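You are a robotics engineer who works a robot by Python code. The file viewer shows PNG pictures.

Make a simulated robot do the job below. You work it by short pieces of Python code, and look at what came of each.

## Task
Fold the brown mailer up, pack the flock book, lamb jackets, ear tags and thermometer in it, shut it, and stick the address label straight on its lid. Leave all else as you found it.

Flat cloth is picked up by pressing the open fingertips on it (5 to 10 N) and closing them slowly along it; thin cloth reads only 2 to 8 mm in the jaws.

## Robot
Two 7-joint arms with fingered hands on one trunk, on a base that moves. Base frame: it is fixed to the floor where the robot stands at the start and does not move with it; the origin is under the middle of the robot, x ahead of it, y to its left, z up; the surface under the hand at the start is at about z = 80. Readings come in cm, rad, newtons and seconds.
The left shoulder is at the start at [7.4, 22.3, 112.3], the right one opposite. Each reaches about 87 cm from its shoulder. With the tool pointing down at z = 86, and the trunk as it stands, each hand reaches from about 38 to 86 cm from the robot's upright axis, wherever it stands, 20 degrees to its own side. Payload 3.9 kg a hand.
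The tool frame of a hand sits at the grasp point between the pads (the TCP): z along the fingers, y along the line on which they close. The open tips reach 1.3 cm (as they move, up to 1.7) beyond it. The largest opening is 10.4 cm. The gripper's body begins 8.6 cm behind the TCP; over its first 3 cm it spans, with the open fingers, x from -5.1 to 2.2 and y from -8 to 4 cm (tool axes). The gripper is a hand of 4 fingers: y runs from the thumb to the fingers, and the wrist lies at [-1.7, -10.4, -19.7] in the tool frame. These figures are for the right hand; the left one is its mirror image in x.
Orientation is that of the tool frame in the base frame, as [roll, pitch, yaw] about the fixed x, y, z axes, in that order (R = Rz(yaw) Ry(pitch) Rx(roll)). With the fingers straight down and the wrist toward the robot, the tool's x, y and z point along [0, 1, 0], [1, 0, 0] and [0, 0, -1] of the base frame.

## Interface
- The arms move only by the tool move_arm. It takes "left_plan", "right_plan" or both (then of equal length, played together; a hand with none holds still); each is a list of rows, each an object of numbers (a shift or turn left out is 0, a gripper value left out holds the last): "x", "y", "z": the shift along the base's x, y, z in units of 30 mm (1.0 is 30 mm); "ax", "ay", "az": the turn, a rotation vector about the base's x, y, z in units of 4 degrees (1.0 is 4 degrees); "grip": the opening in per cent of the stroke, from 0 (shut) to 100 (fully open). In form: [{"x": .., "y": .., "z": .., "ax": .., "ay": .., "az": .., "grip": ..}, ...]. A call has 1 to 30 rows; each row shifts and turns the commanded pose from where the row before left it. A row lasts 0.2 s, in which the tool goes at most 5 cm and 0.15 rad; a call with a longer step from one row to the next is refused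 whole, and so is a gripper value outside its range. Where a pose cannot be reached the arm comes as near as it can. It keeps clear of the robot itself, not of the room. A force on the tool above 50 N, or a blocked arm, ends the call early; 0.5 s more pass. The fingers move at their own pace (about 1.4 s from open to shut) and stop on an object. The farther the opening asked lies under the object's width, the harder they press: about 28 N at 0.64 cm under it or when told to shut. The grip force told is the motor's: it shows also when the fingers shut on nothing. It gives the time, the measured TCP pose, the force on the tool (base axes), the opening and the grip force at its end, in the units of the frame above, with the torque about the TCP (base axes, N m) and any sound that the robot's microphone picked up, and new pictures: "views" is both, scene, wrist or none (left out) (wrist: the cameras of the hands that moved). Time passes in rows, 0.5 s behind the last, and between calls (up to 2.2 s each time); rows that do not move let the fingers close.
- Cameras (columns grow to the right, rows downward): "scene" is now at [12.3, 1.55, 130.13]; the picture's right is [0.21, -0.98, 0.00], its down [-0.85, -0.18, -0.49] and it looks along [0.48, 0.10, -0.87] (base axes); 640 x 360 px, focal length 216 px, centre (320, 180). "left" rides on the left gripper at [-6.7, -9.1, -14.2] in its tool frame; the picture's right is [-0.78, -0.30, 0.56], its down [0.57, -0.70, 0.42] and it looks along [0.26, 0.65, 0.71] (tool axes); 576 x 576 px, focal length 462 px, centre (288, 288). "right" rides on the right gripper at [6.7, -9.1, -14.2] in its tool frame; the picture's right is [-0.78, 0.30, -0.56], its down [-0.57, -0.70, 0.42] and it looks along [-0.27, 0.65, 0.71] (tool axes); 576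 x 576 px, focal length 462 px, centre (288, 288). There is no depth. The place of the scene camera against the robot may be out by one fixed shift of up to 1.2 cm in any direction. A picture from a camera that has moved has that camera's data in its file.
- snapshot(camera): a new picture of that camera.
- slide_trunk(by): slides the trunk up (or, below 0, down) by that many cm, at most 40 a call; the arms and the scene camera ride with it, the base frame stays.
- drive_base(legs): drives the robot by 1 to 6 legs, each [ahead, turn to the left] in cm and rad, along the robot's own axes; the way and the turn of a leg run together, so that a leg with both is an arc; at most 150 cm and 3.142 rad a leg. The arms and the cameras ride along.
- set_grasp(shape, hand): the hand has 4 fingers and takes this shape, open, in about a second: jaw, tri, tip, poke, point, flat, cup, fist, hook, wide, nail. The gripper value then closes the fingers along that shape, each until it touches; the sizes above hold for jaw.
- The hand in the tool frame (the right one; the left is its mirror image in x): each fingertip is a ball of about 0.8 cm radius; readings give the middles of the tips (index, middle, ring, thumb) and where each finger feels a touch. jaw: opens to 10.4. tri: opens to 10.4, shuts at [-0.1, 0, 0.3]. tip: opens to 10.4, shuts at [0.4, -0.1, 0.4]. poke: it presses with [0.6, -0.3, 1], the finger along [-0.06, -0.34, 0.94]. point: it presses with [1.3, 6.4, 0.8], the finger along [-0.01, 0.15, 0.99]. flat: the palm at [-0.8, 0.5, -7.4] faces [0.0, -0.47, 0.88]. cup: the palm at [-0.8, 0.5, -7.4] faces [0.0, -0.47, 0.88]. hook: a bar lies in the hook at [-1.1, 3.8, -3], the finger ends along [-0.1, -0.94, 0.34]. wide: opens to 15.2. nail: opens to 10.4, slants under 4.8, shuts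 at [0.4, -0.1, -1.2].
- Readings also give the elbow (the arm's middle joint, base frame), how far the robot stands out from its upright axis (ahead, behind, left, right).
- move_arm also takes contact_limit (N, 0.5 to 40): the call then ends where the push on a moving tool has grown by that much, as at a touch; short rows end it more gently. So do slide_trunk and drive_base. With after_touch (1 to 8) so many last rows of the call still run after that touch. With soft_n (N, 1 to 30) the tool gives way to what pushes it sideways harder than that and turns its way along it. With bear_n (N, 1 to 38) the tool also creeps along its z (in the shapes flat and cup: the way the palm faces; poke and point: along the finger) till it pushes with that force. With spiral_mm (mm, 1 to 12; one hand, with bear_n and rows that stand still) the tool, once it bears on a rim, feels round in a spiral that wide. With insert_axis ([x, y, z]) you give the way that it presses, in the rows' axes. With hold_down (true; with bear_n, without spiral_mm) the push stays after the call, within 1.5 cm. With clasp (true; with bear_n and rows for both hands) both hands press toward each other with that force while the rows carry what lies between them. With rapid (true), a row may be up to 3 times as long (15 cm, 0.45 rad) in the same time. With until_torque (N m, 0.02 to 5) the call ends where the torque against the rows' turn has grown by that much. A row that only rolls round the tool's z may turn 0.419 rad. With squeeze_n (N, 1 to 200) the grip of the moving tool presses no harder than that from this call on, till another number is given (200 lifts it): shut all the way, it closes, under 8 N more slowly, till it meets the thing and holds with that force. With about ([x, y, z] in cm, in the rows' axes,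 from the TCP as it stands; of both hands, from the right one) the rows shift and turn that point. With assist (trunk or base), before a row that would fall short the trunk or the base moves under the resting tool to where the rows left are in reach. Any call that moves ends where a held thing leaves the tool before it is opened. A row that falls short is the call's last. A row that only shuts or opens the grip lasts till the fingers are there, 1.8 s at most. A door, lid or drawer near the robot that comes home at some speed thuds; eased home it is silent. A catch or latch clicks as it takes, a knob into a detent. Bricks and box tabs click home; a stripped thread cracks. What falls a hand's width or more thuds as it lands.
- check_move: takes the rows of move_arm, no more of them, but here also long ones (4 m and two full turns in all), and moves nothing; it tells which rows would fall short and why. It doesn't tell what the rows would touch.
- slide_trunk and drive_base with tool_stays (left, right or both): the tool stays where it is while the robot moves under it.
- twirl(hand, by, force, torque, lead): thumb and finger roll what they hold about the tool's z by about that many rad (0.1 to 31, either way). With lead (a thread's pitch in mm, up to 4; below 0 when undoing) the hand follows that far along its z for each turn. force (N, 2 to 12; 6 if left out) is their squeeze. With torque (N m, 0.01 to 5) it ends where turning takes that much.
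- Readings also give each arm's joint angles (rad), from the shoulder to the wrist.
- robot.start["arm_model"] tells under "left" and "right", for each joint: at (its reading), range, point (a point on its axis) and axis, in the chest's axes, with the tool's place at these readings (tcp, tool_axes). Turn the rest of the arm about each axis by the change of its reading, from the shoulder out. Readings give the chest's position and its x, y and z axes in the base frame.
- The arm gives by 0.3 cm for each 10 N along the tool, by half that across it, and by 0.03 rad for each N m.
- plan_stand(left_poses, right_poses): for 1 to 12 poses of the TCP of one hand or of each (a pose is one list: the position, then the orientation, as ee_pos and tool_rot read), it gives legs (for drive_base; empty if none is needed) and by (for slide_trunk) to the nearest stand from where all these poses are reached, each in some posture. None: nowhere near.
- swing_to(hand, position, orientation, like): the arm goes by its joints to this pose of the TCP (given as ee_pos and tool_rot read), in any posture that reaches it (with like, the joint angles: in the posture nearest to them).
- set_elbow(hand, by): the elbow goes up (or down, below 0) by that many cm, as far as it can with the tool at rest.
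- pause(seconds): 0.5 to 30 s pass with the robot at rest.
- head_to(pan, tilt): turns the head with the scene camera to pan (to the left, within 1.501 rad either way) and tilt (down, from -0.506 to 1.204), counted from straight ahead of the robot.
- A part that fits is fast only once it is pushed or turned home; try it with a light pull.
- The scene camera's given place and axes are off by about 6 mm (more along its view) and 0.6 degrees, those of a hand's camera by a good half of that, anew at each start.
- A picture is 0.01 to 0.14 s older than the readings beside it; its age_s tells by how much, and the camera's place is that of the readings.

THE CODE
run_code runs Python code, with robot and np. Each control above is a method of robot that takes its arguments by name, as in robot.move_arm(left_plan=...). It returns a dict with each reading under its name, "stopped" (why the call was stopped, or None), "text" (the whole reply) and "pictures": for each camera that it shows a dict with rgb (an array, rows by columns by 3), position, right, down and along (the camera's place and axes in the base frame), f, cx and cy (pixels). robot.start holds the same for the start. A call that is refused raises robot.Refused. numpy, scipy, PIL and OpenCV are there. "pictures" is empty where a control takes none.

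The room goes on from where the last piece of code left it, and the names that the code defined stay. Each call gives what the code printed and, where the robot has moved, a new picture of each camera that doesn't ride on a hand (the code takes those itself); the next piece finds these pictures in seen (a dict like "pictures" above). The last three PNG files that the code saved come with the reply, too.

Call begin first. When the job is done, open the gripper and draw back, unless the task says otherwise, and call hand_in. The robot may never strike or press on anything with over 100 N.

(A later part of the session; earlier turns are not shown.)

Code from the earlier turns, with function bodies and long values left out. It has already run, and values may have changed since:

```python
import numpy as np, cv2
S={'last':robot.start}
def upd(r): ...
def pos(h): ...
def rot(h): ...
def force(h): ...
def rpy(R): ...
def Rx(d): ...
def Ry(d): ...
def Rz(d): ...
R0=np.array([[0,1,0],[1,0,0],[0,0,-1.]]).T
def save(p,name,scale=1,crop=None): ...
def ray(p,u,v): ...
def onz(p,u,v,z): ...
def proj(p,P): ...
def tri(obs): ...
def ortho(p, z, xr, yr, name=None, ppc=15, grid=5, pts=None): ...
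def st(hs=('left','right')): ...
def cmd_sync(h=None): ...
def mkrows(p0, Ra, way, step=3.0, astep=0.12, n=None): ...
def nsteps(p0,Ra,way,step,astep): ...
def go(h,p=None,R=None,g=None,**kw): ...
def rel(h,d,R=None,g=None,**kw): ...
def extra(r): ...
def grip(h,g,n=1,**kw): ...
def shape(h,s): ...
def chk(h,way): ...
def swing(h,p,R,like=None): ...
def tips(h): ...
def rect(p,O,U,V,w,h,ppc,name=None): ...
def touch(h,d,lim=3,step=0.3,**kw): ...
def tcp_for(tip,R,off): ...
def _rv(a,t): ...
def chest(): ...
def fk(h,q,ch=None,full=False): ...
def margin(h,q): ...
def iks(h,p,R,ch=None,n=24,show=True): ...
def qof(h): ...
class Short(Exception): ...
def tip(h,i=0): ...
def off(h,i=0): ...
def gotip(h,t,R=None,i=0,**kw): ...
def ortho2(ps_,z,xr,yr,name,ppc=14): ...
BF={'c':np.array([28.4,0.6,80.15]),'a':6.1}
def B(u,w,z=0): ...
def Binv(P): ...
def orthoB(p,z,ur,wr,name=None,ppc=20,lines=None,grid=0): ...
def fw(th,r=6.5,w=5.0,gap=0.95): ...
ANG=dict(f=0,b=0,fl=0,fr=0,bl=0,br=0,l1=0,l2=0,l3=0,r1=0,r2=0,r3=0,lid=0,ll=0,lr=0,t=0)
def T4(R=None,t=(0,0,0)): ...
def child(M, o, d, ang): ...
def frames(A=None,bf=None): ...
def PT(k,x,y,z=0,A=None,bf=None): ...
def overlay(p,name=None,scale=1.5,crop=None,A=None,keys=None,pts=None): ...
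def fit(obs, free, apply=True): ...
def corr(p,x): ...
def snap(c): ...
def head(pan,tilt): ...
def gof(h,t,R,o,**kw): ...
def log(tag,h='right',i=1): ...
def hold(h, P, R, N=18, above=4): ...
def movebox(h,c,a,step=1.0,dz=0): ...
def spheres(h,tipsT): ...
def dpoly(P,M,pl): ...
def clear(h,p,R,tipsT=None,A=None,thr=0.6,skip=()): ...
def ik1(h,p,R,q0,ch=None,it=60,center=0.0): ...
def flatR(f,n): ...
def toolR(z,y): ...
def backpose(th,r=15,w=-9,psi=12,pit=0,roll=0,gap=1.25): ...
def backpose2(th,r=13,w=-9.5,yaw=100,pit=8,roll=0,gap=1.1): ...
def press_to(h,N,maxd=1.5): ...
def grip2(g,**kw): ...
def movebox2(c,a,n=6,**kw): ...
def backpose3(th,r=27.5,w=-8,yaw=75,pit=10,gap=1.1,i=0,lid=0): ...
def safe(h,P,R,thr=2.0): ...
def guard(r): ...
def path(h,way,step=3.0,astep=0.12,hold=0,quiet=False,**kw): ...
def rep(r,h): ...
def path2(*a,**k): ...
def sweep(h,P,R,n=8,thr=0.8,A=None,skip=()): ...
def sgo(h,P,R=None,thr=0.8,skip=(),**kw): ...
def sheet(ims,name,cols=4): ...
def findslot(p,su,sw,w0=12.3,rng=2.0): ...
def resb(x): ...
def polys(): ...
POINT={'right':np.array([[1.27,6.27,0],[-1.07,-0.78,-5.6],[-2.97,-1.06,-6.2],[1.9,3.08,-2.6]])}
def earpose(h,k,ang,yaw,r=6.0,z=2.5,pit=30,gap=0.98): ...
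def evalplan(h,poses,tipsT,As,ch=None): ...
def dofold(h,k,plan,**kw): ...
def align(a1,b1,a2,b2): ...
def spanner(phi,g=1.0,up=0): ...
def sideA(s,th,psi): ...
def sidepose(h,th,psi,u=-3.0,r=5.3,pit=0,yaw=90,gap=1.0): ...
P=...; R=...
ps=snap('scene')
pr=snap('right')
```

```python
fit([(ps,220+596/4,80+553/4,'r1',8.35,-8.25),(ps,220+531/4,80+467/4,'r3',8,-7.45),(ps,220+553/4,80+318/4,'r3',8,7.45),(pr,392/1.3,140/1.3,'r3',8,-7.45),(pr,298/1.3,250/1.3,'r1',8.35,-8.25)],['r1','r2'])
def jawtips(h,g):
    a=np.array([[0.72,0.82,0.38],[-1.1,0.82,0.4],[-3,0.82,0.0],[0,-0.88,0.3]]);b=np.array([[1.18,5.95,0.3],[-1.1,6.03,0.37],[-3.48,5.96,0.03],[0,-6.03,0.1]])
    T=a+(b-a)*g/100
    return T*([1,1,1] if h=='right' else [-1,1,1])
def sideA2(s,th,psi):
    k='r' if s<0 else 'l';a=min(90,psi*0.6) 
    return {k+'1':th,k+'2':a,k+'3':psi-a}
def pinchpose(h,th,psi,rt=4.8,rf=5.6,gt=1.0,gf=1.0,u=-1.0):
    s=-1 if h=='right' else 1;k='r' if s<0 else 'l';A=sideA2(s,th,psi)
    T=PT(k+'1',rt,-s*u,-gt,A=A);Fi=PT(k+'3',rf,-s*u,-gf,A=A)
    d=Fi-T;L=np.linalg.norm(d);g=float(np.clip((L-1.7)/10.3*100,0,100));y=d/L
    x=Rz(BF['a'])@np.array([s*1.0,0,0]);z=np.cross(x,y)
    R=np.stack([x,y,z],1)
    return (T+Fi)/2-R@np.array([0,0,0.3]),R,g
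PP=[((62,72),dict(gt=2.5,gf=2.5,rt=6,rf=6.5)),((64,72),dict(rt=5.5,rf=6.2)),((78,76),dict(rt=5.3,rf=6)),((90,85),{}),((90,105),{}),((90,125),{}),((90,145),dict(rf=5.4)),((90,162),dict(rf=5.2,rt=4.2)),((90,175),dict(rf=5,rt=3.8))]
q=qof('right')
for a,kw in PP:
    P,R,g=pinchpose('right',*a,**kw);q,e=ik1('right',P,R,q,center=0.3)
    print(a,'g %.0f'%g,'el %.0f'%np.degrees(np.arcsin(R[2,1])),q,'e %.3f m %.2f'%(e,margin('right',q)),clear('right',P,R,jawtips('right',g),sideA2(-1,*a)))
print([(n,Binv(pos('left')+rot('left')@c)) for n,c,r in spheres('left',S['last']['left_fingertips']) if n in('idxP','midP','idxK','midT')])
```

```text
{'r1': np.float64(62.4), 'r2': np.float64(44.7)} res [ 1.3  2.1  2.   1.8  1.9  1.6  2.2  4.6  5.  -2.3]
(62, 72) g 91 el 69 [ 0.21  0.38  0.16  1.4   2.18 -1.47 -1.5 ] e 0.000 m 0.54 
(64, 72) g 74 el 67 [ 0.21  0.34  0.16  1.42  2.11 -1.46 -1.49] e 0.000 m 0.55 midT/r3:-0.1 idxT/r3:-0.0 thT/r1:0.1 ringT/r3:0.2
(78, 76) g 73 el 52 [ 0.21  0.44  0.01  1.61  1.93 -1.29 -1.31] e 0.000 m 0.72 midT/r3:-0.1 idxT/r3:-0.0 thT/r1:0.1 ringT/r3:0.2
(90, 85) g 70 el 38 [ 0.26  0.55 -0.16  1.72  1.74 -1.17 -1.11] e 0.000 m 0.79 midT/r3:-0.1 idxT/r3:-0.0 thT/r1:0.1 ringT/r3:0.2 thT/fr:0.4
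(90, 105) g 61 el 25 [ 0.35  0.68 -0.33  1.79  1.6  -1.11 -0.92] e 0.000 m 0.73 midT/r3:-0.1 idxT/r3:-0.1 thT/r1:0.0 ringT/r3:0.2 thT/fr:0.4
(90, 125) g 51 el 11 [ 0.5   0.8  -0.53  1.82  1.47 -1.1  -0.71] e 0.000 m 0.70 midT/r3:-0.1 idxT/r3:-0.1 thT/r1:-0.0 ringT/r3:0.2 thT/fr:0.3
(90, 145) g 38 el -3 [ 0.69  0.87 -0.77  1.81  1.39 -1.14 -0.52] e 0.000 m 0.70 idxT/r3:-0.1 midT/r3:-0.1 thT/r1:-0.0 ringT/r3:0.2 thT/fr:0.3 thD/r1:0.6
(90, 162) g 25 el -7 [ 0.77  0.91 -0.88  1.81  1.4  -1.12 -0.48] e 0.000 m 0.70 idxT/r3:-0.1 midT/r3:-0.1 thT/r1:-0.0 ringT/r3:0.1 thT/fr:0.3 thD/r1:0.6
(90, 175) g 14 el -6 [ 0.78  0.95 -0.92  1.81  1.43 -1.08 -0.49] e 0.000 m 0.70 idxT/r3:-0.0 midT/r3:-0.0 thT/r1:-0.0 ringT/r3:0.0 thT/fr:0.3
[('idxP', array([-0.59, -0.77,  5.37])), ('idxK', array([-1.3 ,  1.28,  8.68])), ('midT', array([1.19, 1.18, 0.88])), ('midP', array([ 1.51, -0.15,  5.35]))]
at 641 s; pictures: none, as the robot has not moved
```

```python
P,R,g=pinchpose('right',62,72,gt=2.5,gf=2.5,rt=6,rf=6.5)
ANG.update(r1=62.4,r2=44.7,r3=20)
Rb=Rz(BF['a'])
go('right',P+Rb@np.array([0,-8,3]),R,g=g); sgo('right',P,R,g=g,thr=0.3,step=1.5)
def dopinch(h,plan):
    for a,kw in plan:
        P,R,g=pinchpose(h,*a,**kw); go(h,P,R,g=g,step=0.6,astep=0.05,hold=3,quiet=True,squeeze_n=200); log(a,h,1); 
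        print('     thumb',Binv(tip(h,3)),'op',S['last'][h+'_opening'],'gf',S['last'][h+'_gripper_force'],[l for l in extra(S['last']) if 'touch' not in l and 'joints allow' not in l])
dopinch('right',[((64,68),dict(rt=5.5,rf=6.2)),((78,74),dict(rt=5.3,rf=6)),((90,85),{}),((90,95),{}),((90,105),{}),((90,115),{}),((90,125),{}),((90,135),dict(rf=5.5)),((90,145),dict(rf=5.4))])
ANG.update(sideA2(-1,90,145))
overlay(snap('scene'),'c.png',4,(220,80,480,260))
overlay(snap('right'),'b.png',1.3)
overlay(snap('left'),'a.png',1.3)
```

```text
R p [ 14.1  -23.15  92.5 ] rpy [110.8  -0.1 167.7] F [-0.1, -0.5, -0.7] op 9.46 gf 0.0 mg 0.35  
R p [ 15.86 -15.25  89.52] rpy [111.3   0.1 167.2] F [-0.5, 0.0, -0.3] op 9.46 gf 0.2 mg 0.47  
(64, 68) [  0.32 -12.78  13.2 ] [-0.16, -0.49, -0.28] [0.15, 0.52, 15.27] [] None []
     thumb [ -0.78 -16.14   4.24] op 8.09 gf 0.0 []
(78, 74) [-0.07 -9.48 12.46] [0.44, -0.14, 0.05] [-0.28, 0.15, 14.77] [0, 1, 0, 0] None []
     thumb [ -1.24 -15.02   4.98] op 7.68 gf 0.1 []
(90, 85) [ 0.11 -7.13 10.  ] [0.01, -1.16, 0.5] [-0.01, 0.71, 14.9] [1, 0, 0, 1] None []
     thumb [ -0.98 -13.84   4.87] op 6.85 gf 3.0 []
(90, 95) [ 0.08 -6.47  9.22] [0.0, -1.17, 1.42] [0.07, 0.52, 14.27] [1, 0, 0, 1] None []
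     thumb [ -0.99 -13.8    4.85] op 7.05 gf 0.9 []
(90, 105) [ 0.14 -7.03  7.82] [-1.12, -1.33, 1.84] [0.28, 0.51, 14.37] [1, 1, 0, 1] None []
     thumb [ -0.83 -13.92   4.73] op 5.81 gf 1.5 []
(90, 115) [-0.02 -6.98  7.06] [0.65, -0.07, 1.08] [-0.01, 0.24, 14.71] [1, 0, 1, 1] None []
     thumb [ -1.03 -14.06   4.81] op 5.64 gf 0.0 []
(90, 125) [ 0.21 -7.5   6.08] [-1.35, -1.67, 2.05] [0.7, 0.32, 14.3] [1, 1, 0, 1] None []
     thumb [ -0.87 -13.99   4.91] op 4.78 gf 1.2 []
(90, 135) [ 0.09 -7.59  5.04] [-0.28, -2.39, 3.96] [0.3, 0.41, 14.62] [1, 0, 1, 1] None []
     thumb [ -1.03 -13.72   4.75] op 4.31 gf 1.0 []
(90, 145) [-0.01 -8.52  4.33] [-0.06, -2.05, 2.66] [0.55, 0.35, 14.89] [1, 0, 1, 1] None []
     thumb [ -1.02 -13.96   4.75] op 3.78 gf 0.7 []
at 661 s; pictures: scene, c.png, b.png, a.png
```

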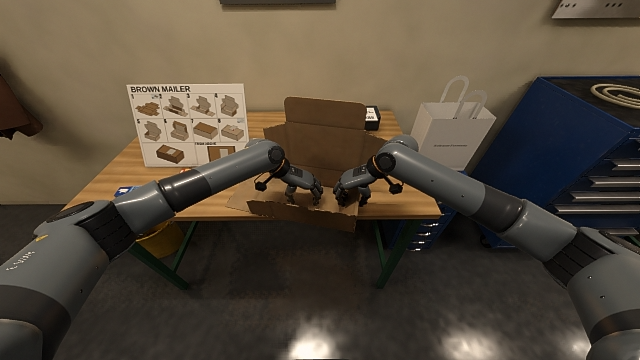

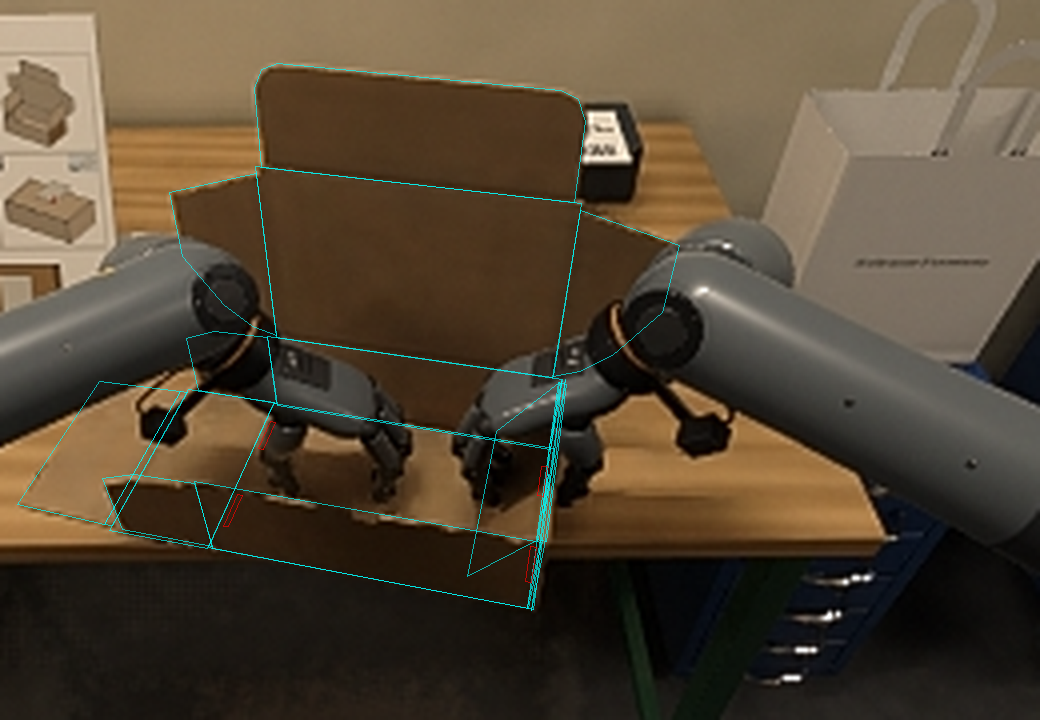

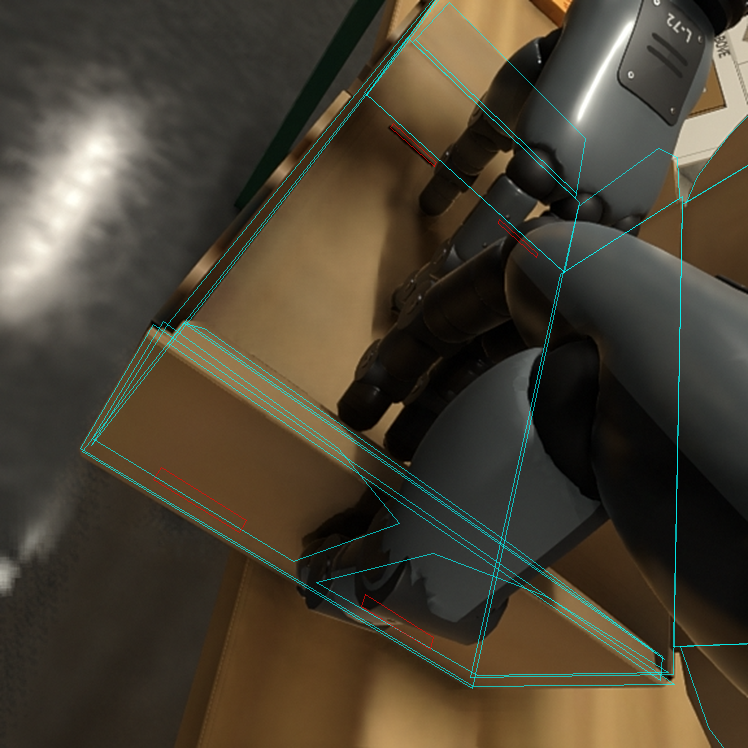

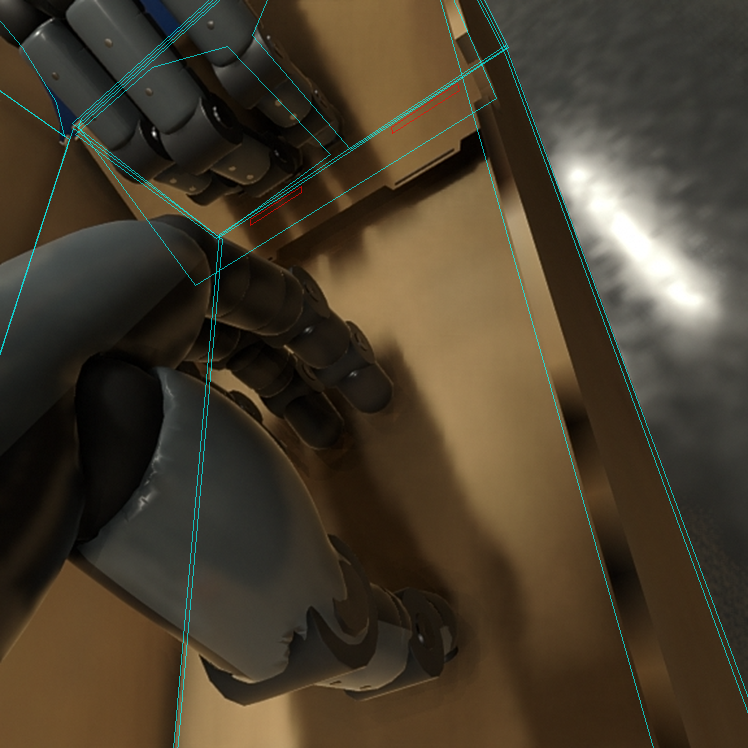

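```python
dopinch('right',[((90,155),dict(rf=5.4,rt=4.6,gt=0.9)),((90,164),dict(rf=5.3,rt=4.3,gt=0.9))])
overlay(snap('left'),'a.png',1.3,keys=['base'])
dopinch('right',[((90,172),dict(rf=5.2,rt=4.0,gt=0.9))])
overlay(snap('left'),'b.png',1.3,keys=['base'])
```

```text
(90, 155) [ 0.29 -9.2   3.98] [-1.03, -1.85, 2.54] [1.06, 1.56, 14.25] [1, 0, 1, 1] None []
     thumb [ -0.71 -13.65   4.69] op 2.71 gf 0.9 []
(90, 164) [ 0.16 -9.78  3.69] [2.87, 1.9, 4.06] [-0.22, 0.89, 15.35] [1, 1, 1, 1] None []
     thumb [ -0.89 -13.65   4.49] op 2.31 gf 2.3 []
(90, 172) [  0.2  -10.19   3.51] [3.83, 5.91, 8.21] [0.71, 0.58, 14.41] [1, 1, 1, 1] None []
     thumb [ -0.92 -13.6    4.32] op 2.02 gf 19.1 []
at 665 s; pictures: scene, a.png, b.png
```

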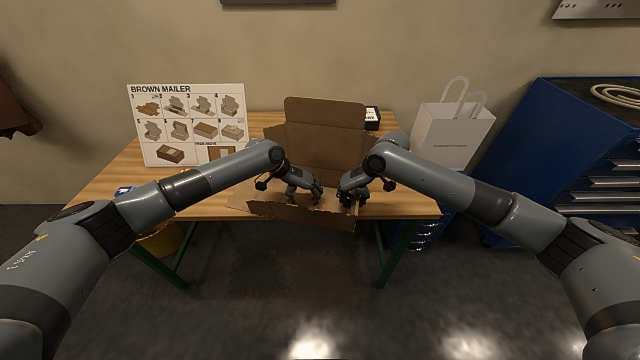

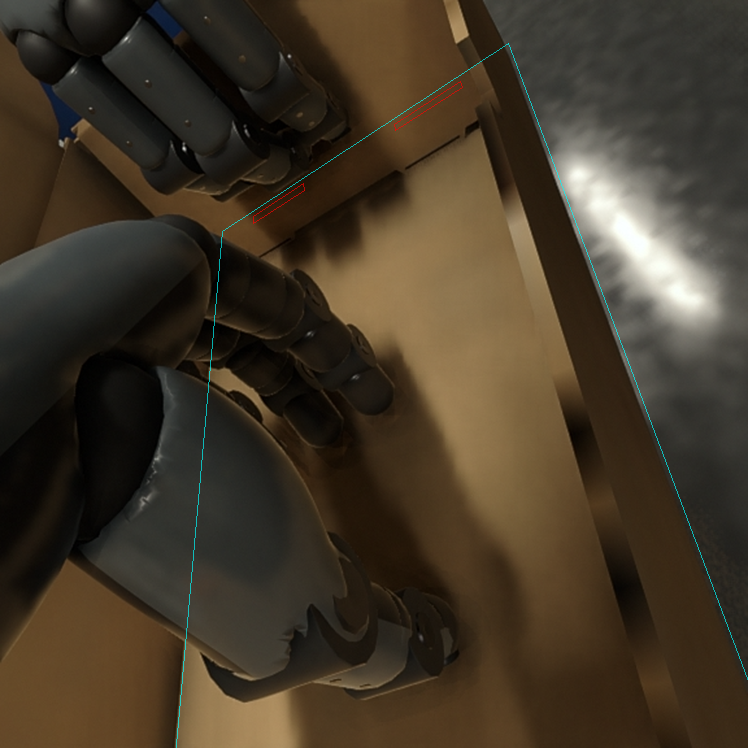

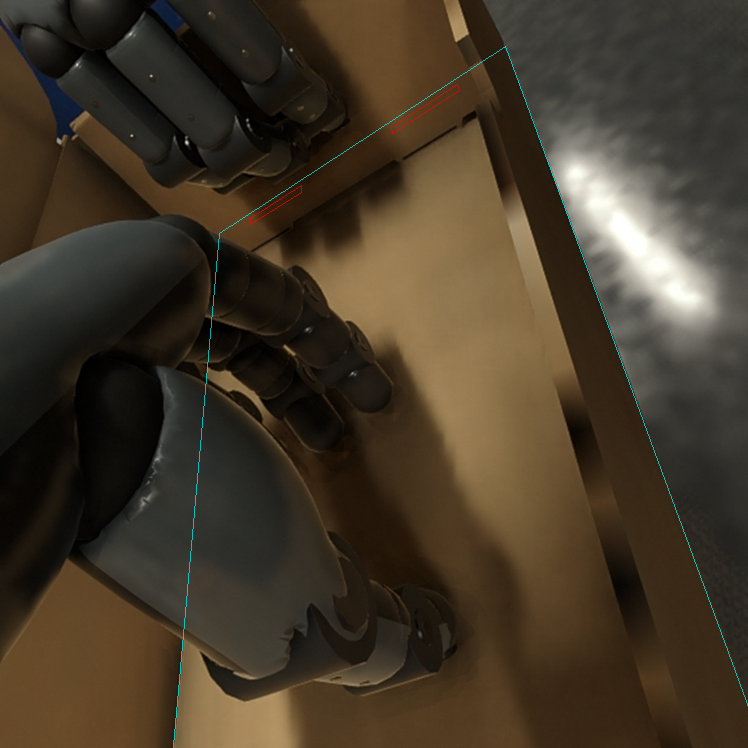

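```python
def info(h):
    r=S['last'];print('   mid',Binv(tip(h,1)),'th',Binv(tip(h,3)),'F',np.array(r.get(h+'_mean force',r[h+'_contact_force']))@Rz(BF['a']),'op',r[h+'_opening'],'gf',r[h+'_gripper_force'],[l for l in extra(r) if 'touch' not in l and 'joints allow' not in l])
for i in range(3):
    rel('right',[0,0,0.25],hold=3,quiet=True); info('right')
    if S['last']['right_mean force'][2]<-1: break
overlay(snap('left'),'a.png',1.3,keys=['base'])
overlay(snap('right'),'b.png',1.3,keys=['base'])
```

```text
mid [  0.19 -10.19   3.54] th [ -0.91 -13.6    4.36] F [2.09 7.05 5.36] op 2.06 gf 17.9 []
   mid [  0.   -10.4    3.73] th [ -1.12 -13.7    4.52] F [1.56 6.52 1.23] op 2.02 gf 16.9 []
   mid [  0.03 -10.51   3.8 ] th [ -1.06 -13.74   4.63] F [ 1.23  6.34 -0.13] op 2.02 gf 17.5 []
at 669 s; pictures: scene, a.png, b.png
```

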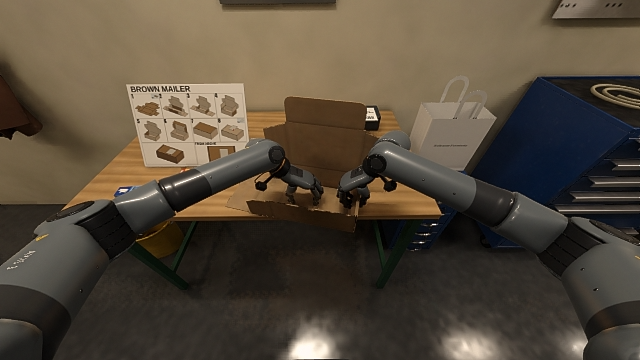

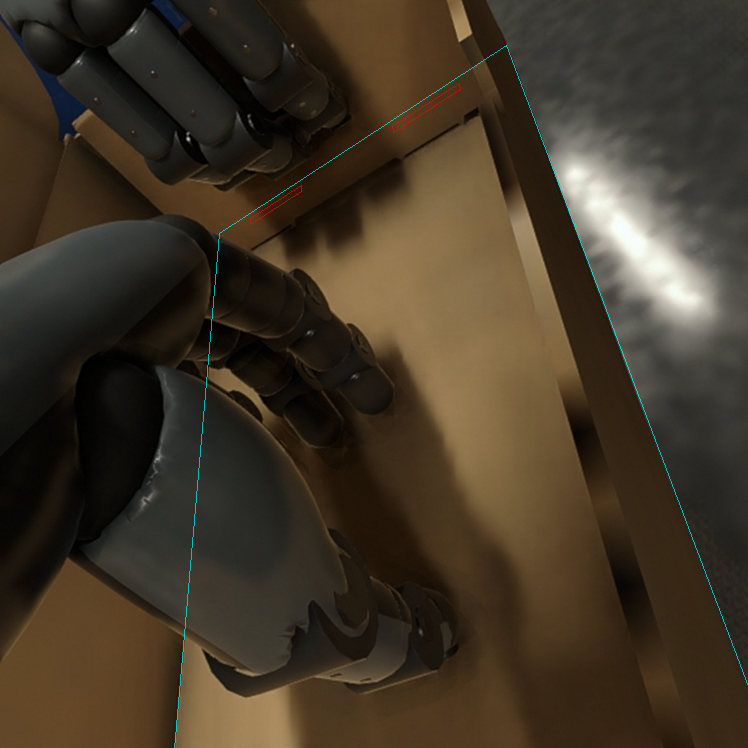

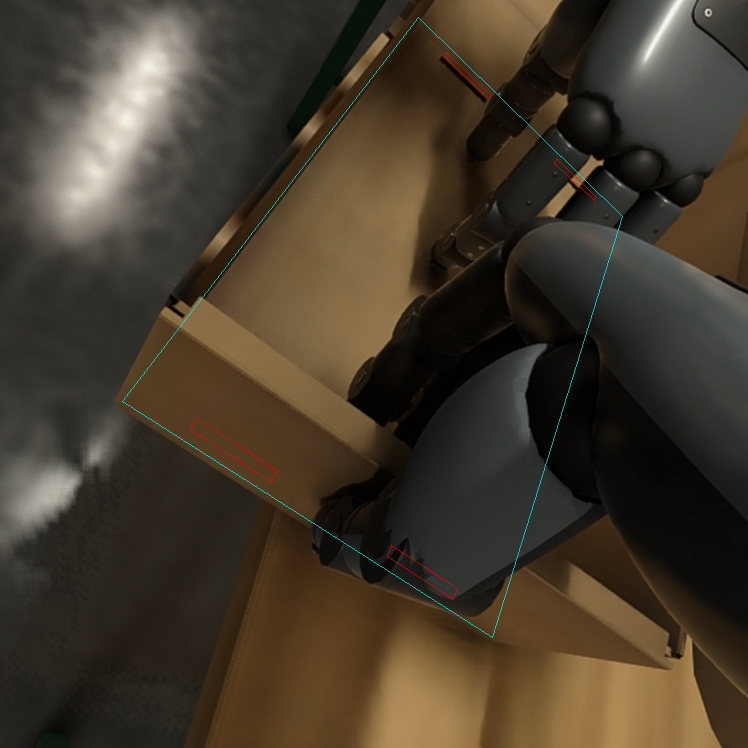

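```python
rel('right',Rz(BF['a'])@np.array([0,0.15,0.1]),g=0,hold=5,quiet=True); info('right')
pl=snap('left');save(pl,'a.png',3,(130,30,430,260))
save(snap('right'),'b.png',1.3)
```

```text
mid [  0.11 -11.4    3.95] th [ -1.11 -13.51   4.46] F [ 0.15 -2.1   0.23] op 0.93 gf 28.0 []
at 670 s; pictures: scene, a.png, b.png
```

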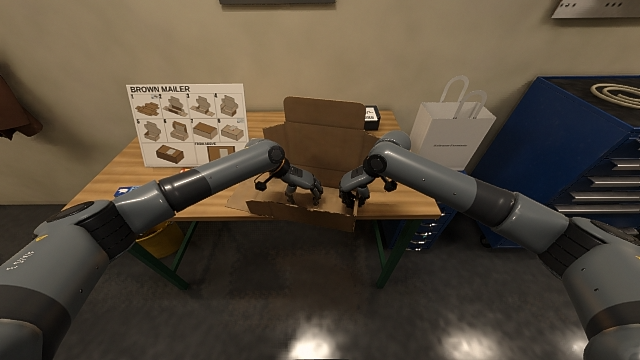

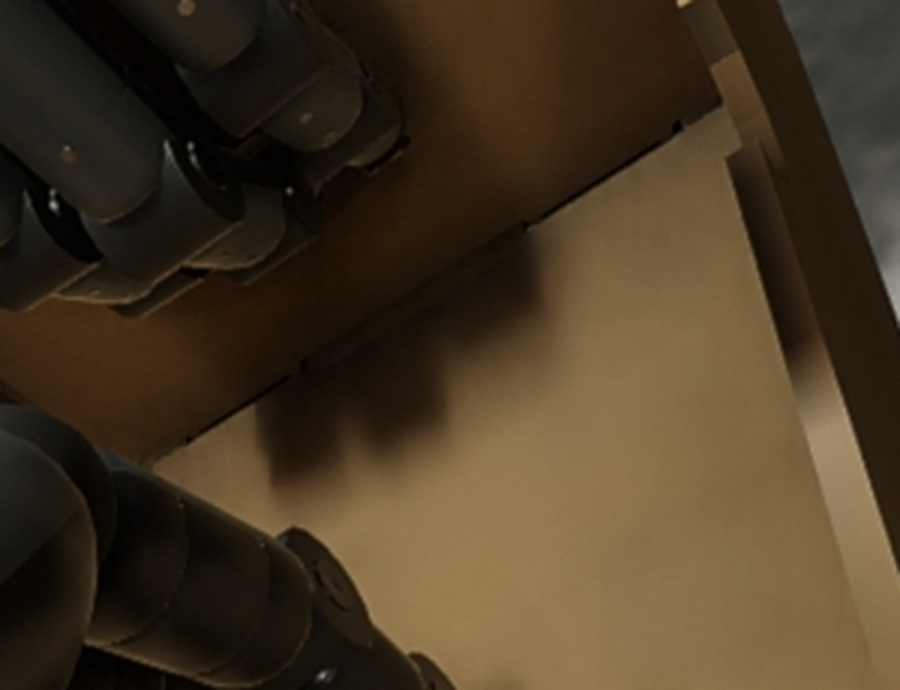

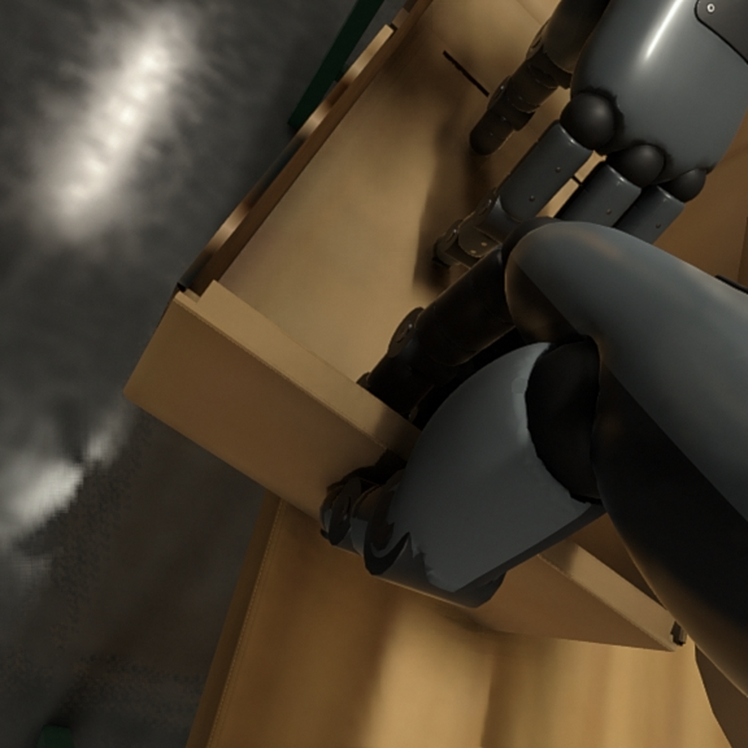

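```python
print([l for l in S['last']['text'].split('\n') if not l.startswith(('left_','right_'))])
overlay(pl,'c.png',3,(130,30,430,260),keys=['base'])
r=grip('right',28); print([l for l in r['text'].split('\n') if not l.startswith(('left_','right_'))]); info('right')
pl=snap('left');overlay(pl,'a.png',3,(130,30,430,260),keys=['base'])
save(snap('right'),'b.png',1.3)
```

```text
['time: 670.3', "right joints allow a turn about the tool's z of: [2.094, -2.793]", 'trunk travel left (down, up): [-63.4, 30.6]', 'robot x, y, heading: [-38.03, -0.38, 0.005]', 'stands out: [64.8, 23.5, 42.8, 48.1]', 'chest position: [-38.17, -0.17, 118.02]', 'chest axes: [[1.0, 0.005, 0.0015], [-0.0051, 1.0, 0.0008], [-0.0015, -0.0008, 1.0]]', 'head pan, tilt: [0.002, 0.798]']
R p [ 16.69 -11.39  84.87] rpy [-168.3    0.1  167.3] F [0.15, -0.92, -1.4] op 2.96 gf 0.1 mg 0.71  heard: click, click
['time: 671.7', "right joints allow a turn about the tool's z of: [2.094, -2.793]", 'trunk travel left (down, up): [-63.4, 30.6]', 'robot x, y, heading: [-38.03, -0.38, 0.005]', 'stands out: [64.7, 23.5, 42.9, 48.0]', 'chest position: [-38.16, -0.07, 118.05]', 'chest axes: [[1.0, 0.0053, 0.0018], [-0.0053, 1.0, 0.0002], [-0.0018, -0.0002, 1.0]]', 'head pan, tilt: [0.002, 0.798]', 'heard: click, click']
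   mid [ -0.01 -10.07   3.97] th [ -1.16 -14.66   4.85] F [ 0.35 -0.86 -1.4 ] op 2.96 gf 0.1 ['heard: click, click']
at 672 s; pictures: scene, c.png, a.png, b.png
```

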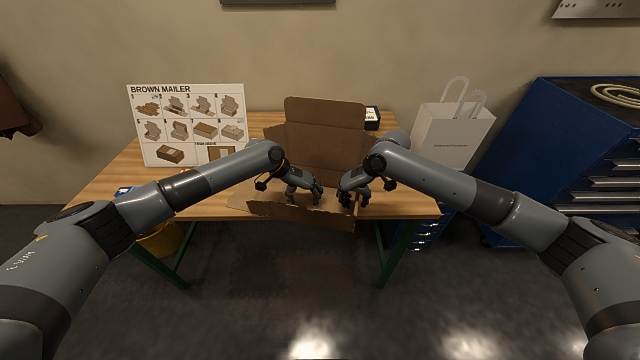

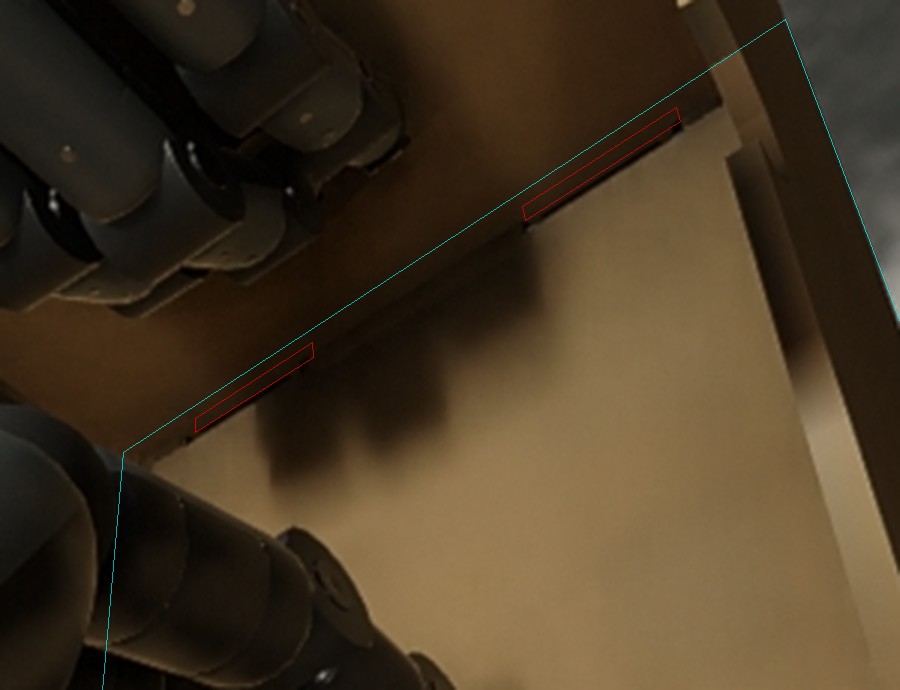

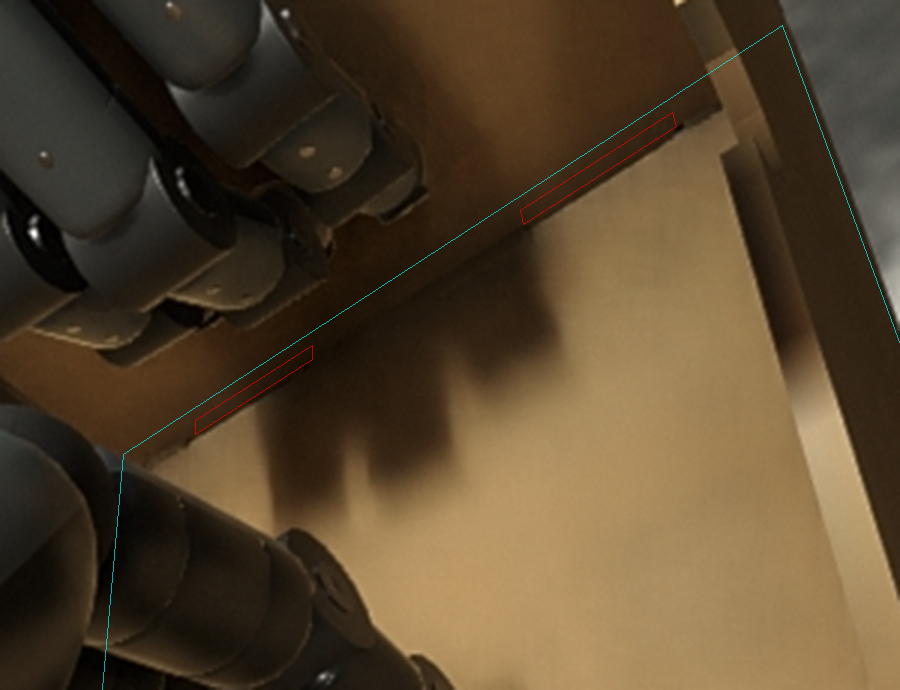

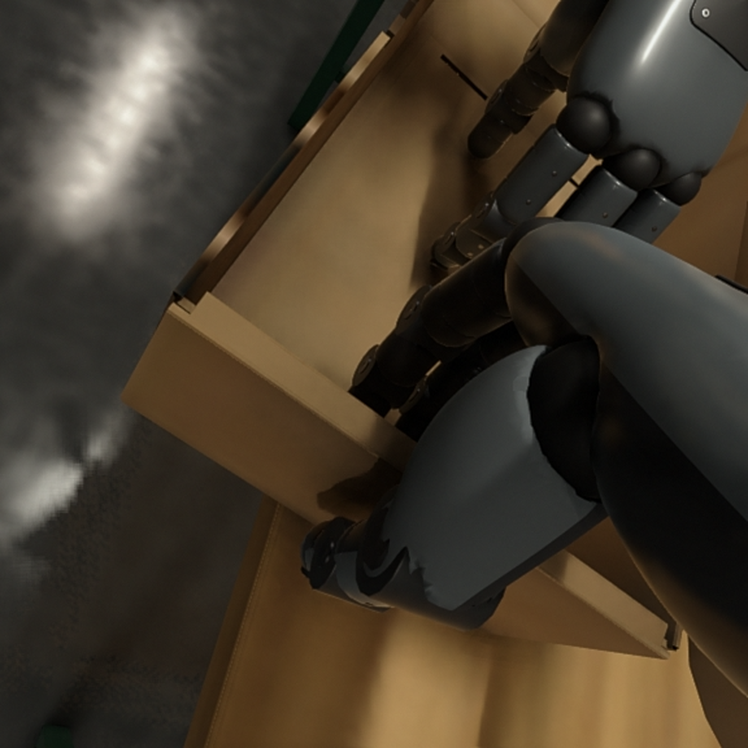

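```python
ANG.update(r1=89,r2=91,r3=90,fr=90,br=90,f=90,b=89.5,lid=-2)
rel('right',Rz(BF['a'])@np.array([0,-0.2,0]),g=0,hold=3,squeeze_n=22)
try: rel('left',[0,0,2.5],step=0.8)
except Short: pass
rel('left',[0,0,10],step=2); 
go('left',[12,26,102],Rz(-55)@R0)
movebox('right',(22.5,-8),8,step=1.0)
ps=snap('scene');pl=snap('left')
overlay(ps,'c.png',4,(220,80,480,260))
overlay(pl,'a.png',1.3)
```

```text
R p [ 16.73 -11.55  84.73] rpy [-168.3    0.1  167.4] F [0.34, 0.4, 0.16] op 0.63 gf 22.2 mg 0.71 imrT 
L p [20.49  5.06 83.26] rpy [179.7   0.2   2.5] F [1.4, 0.1, 0.9] op 5.66 gf 0.1 mg 0.97  
L p [20.38  5.   93.19] rpy [179.8   0.1   2.5] F [0.0, -0.3, -0.6] op 5.66 gf 0.1 mg 0.85  
L p [ 12.16  25.78 102.03] rpy [179.7  -0.2  34.9] F [-1.8, -0.5, 1.0] op 5.66 gf 0.0 mg 0.34  
R p [ 23.13 -20.25  84.76] rpy [-168.7    0.  -172.1] F [0.27, 0.8, 2.56] op 0.48 gf 21.6 mg 0.61 imrT
at 682 s; pictures: scene, c.png, a.png
```

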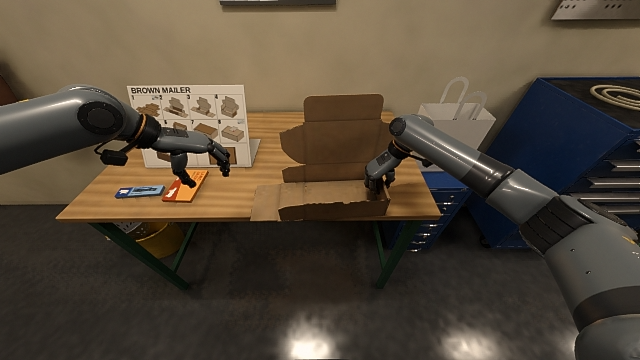

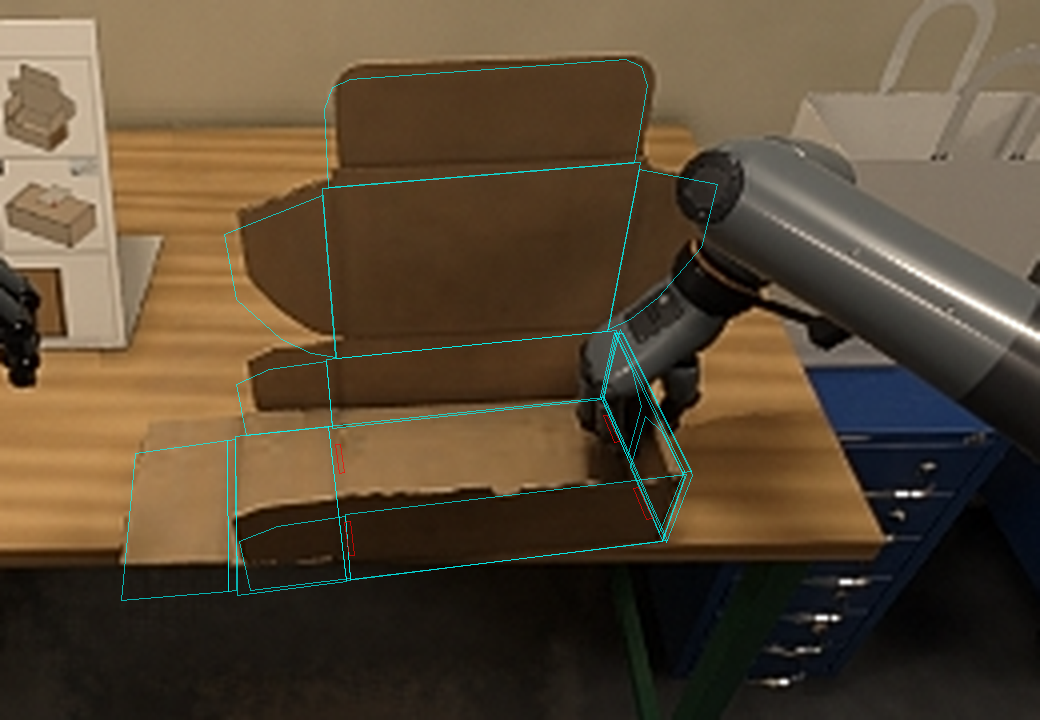

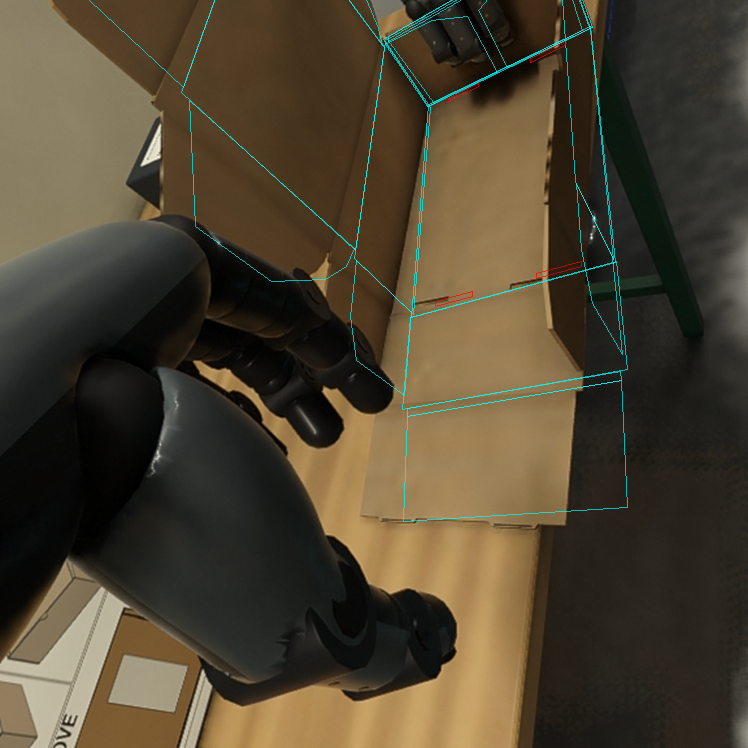

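```python
BF['c'][:2]=[23.5,-8.1];BF['a']=3
movebox('right',(20.8,-8),12,step=1.0)
grip('right',30)
rel('right',[0,0,8],step=1.5)
grip('right',55)
pl=snap('left');pr=snap('right')
overlay(pl,'a.png',1.3);overlay(pr,'b.png',1.3)
def fitslots(pics,rng=1.6):
    obs=[]
    for p in pics:
        for su in (1,-1):
            for sw in (1,-1):
                f=findslot(p,su,sw,w0=12.2,rng=rng)
                if f is not None and f[0]>0.2 and f[3]>70: obs.append((p,f[4][0],f[4][1],'base',su*4.22,sw*12.19)); print(su,sw,np.round(f[:3],2))
    return obs
o=fitslots([pl])
```

```text
R p [ 22.26 -20.32  84.56] rpy [-168.8   -0.1 -163.5] F [0.22, 0.2, 0.21] op 0.53 gf 21.9 mg 0.54 imrT 
R p [ 22.23 -20.39  84.65] rpy [-168.4   -0.1 -163.2] F [0.28, 0.12, -0.07] op 3.12 gf 0.1 mg 0.54  
R p [ 22.38 -20.29  92.67] rpy [-168.4   -0.1 -163.2] F [-0.1, -0.5, -1.0] op 3.16 gf 0.0 mg 0.44  
R p [ 22.37 -20.31  92.65] rpy [-168.4   -0.1 -163.2] F [0.43, 0.03, 0.07] op 5.53 gf 0.1 mg 0.44  
1 1 [ 0.51  5.65 11.9 ]
-1 1 [ 1.05 -3.15 12.6 ]
at 688 s; pictures: scene, a.png, b.png
```

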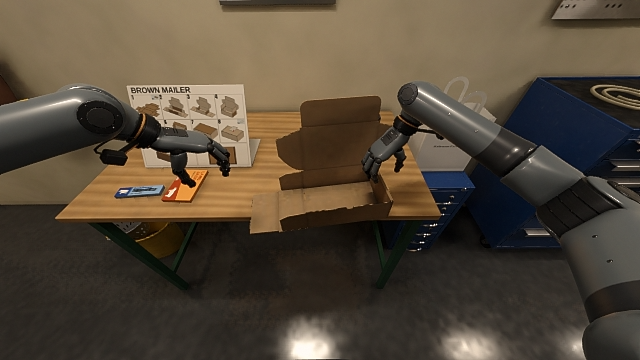

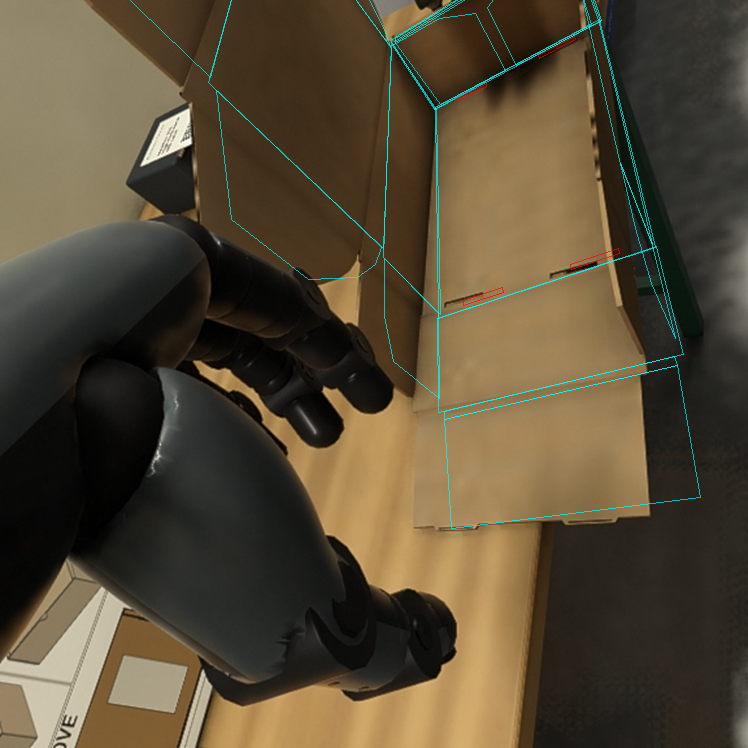

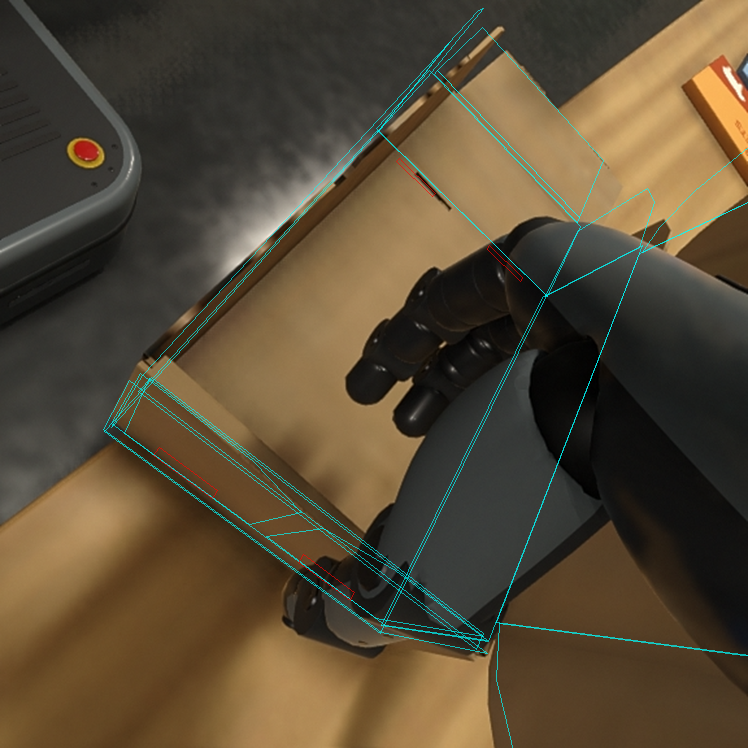

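```python
k=1.3
fit(o+[(pl,649/k,515/k,'l3',8,7.45),(pl,414/k,526/k,'l3',8,-7.45),(pr,107/k,428/k,'base',-8.25,-12.95)],['cx','cy','a'])
ANG.update(f=92,fl=2,b=89,lid=-2)
Rr=Rz(BF['a']+75)@R0
sgo('right',B(-1.2,-3.5,13),Rr); sgo('right',B(-1.2,-3.5,2.4),Rr,thr=0.4)
touch('right',[0,0,-2],4); press_to('right',16,2.0)
shape('left','jaw');shape('left','point')
PBL=[(-14,-102),(30,-104),(55,-102),(80,-96),(105,-88),(131,-76)]
PFL=[(-14,-62),(20,-62),(50,-70),(80,-82),(105,-92),(132,-100)]
evalplan('left',[earpose('left','bl',a,y) for a,y in PBL],POINT['left'],[{'bl':max(a,0)} for a,y in PBL])
evalplan('left',[earpose('left','fl',a,y) for a,y in PFL],POINT['left'],[{'fl':max(a,2),'bl':90} for a,y in PFL])
for a,y in PBL[:2]:
    P,R=earpose('left','bl',a,y);print([(n,P+R@c) for n,c,r in spheres('left',POINT['left']) if n in('wrist','cam')])
overlay(snap('right'),'b.png',1.3)
```

```text
{'cx': np.float64(21.6), 'cy': np.float64(-7.9), 'a': np.float64(8.5)} res [-0.6  0.2 -5.1  0.1  0.7 -3.7  2.6 -0.7  1.3 -3.4]
R p [ 20.78 -11.56  93.2 ] rpy [-179.7    0.1  173.6] F [0.4, 0.4, 0.0] op 5.57 gf 0.1 mg 0.74  
R p [ 21.01 -11.47  82.48] rpy [179.9  -0.1 173.7] F [0.4, -0.4, 0.1] op 5.57 gf 0.1 mg 0.88  
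R p [ 21.07 -11.65  81.56] rpy [179.9   0.  173.7] F [-0.2, -0.6, 1.1] op 5.65 gf 0.0 mg 0.89 -m-- contact stop in row 6 
R p [ 20.89 -11.45  81.66] rpy [179.9   0.5 173.6] F [-0.1, -1.77, 17.1] op 5.74 gf 0.0 mg 0.89 im-T 
left jaw [[-1.23, 5.6, 0.38], [1.07, 5.93, 0.48], [3.47, 5.82, 0.08], [-0.02, -5.89, 0.12]] ['right_touch: [[1.52, 3.86, 1.17], [-1.02, 3.5, 1.35], -, [0.4, -4.34, 1.2]]']
left point [[-1.33, 6.7, -0.23], [1.1, -0.78, -5.08], [2.95, -1.03, -5.59], [-1.95, 3.12, -2.66]] ['right_touch: [[1.47, 3.85, 1.28], [-0.93, 3.6, 1.33], -, [0.42, -4.23, 1.24]]']
{'bl': 0} [ 0.9   0.39 -0.12  0.57  1.59 -1.57 -1.71] e 0.190 m 0.44 
{'bl': 30} [ 0.88  0.39 -0.12  0.57  1.59 -1.64 -1.73] e 0.099 m 0.37 idxT/bl:-0.0 idxD/bl:0.4
{'bl': 55} [ 0.98  0.35 -0.12  0.36  1.58 -1.61 -1.83] e 0.006 m 0.32 idxT/bl:-0.0 idxD/bl:0.6
{'bl': 80} [ 1.15  0.32 -1.37  0.03  2.86 -1.52 -1.96] e 0.062 m 0.00 idxT/bl:-0.0
{'bl': 105} [ 1.13  0.28 -1.32  0.03  2.86 -1.42 -1.92] e 0.150 m 0.00 idxT/bl:-0.0
{'bl': 131} [ 1.12  0.25 -1.24  0.03  2.86 -1.25 -1.87] e 0.250 m 0.00 idxT/bl:-0.0 idxD/bl:0.6
{'fl': 2, 'bl': 90} [ 0.06  1.25 -0.81  2.18  1.31 -0.05 -0.48] e 0.000 m 0.33 
{'fl': 20, 'bl': 90} [ 0.41  1.33 -1.17  2.09  1.24  0.12 -0.28] e 0.000 m 0.43 idxT/fl:-0.0 idxD/fl:0.5
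{'fl': 50, 'bl': 90} [ 0.8   1.26 -1.59  1.83  0.71  0.36  0.33] e 0.000 m 0.68 idxT/fl:-0.0
{'fl': 80, 'bl': 90} [ 0.91  1.08 -1.66  1.48  0.25  0.61  0.77] e 0.000 m 0.91 idxT/fl:-0.0
{'fl': 105, 'bl': 90} [ 0.91  0.9  -1.57  1.19 -0.03  0.84  0.97] e 0.000 m 1.00 idxT/fl:-0.0
{'fl': 132, 'bl': 90} [ 0.91  0.75 -1.48  0.99 -0.22  1.01  1.06] e 0.000 m 0.95 idxT/fl:-0.0 midP/bl:0.1 ringP/bl:0.2 idxD/fl:0.5
[('wrist', array([33.83, 35.63, 91.33])), ('cam', array([25.06, 33.15, 87.53]))]
[('wrist', array([30.15, 34.89, 91.41])), ('cam', array([21.3 , 32.72, 87.61]))]
at 698 s; pictures: scene, b.png
```

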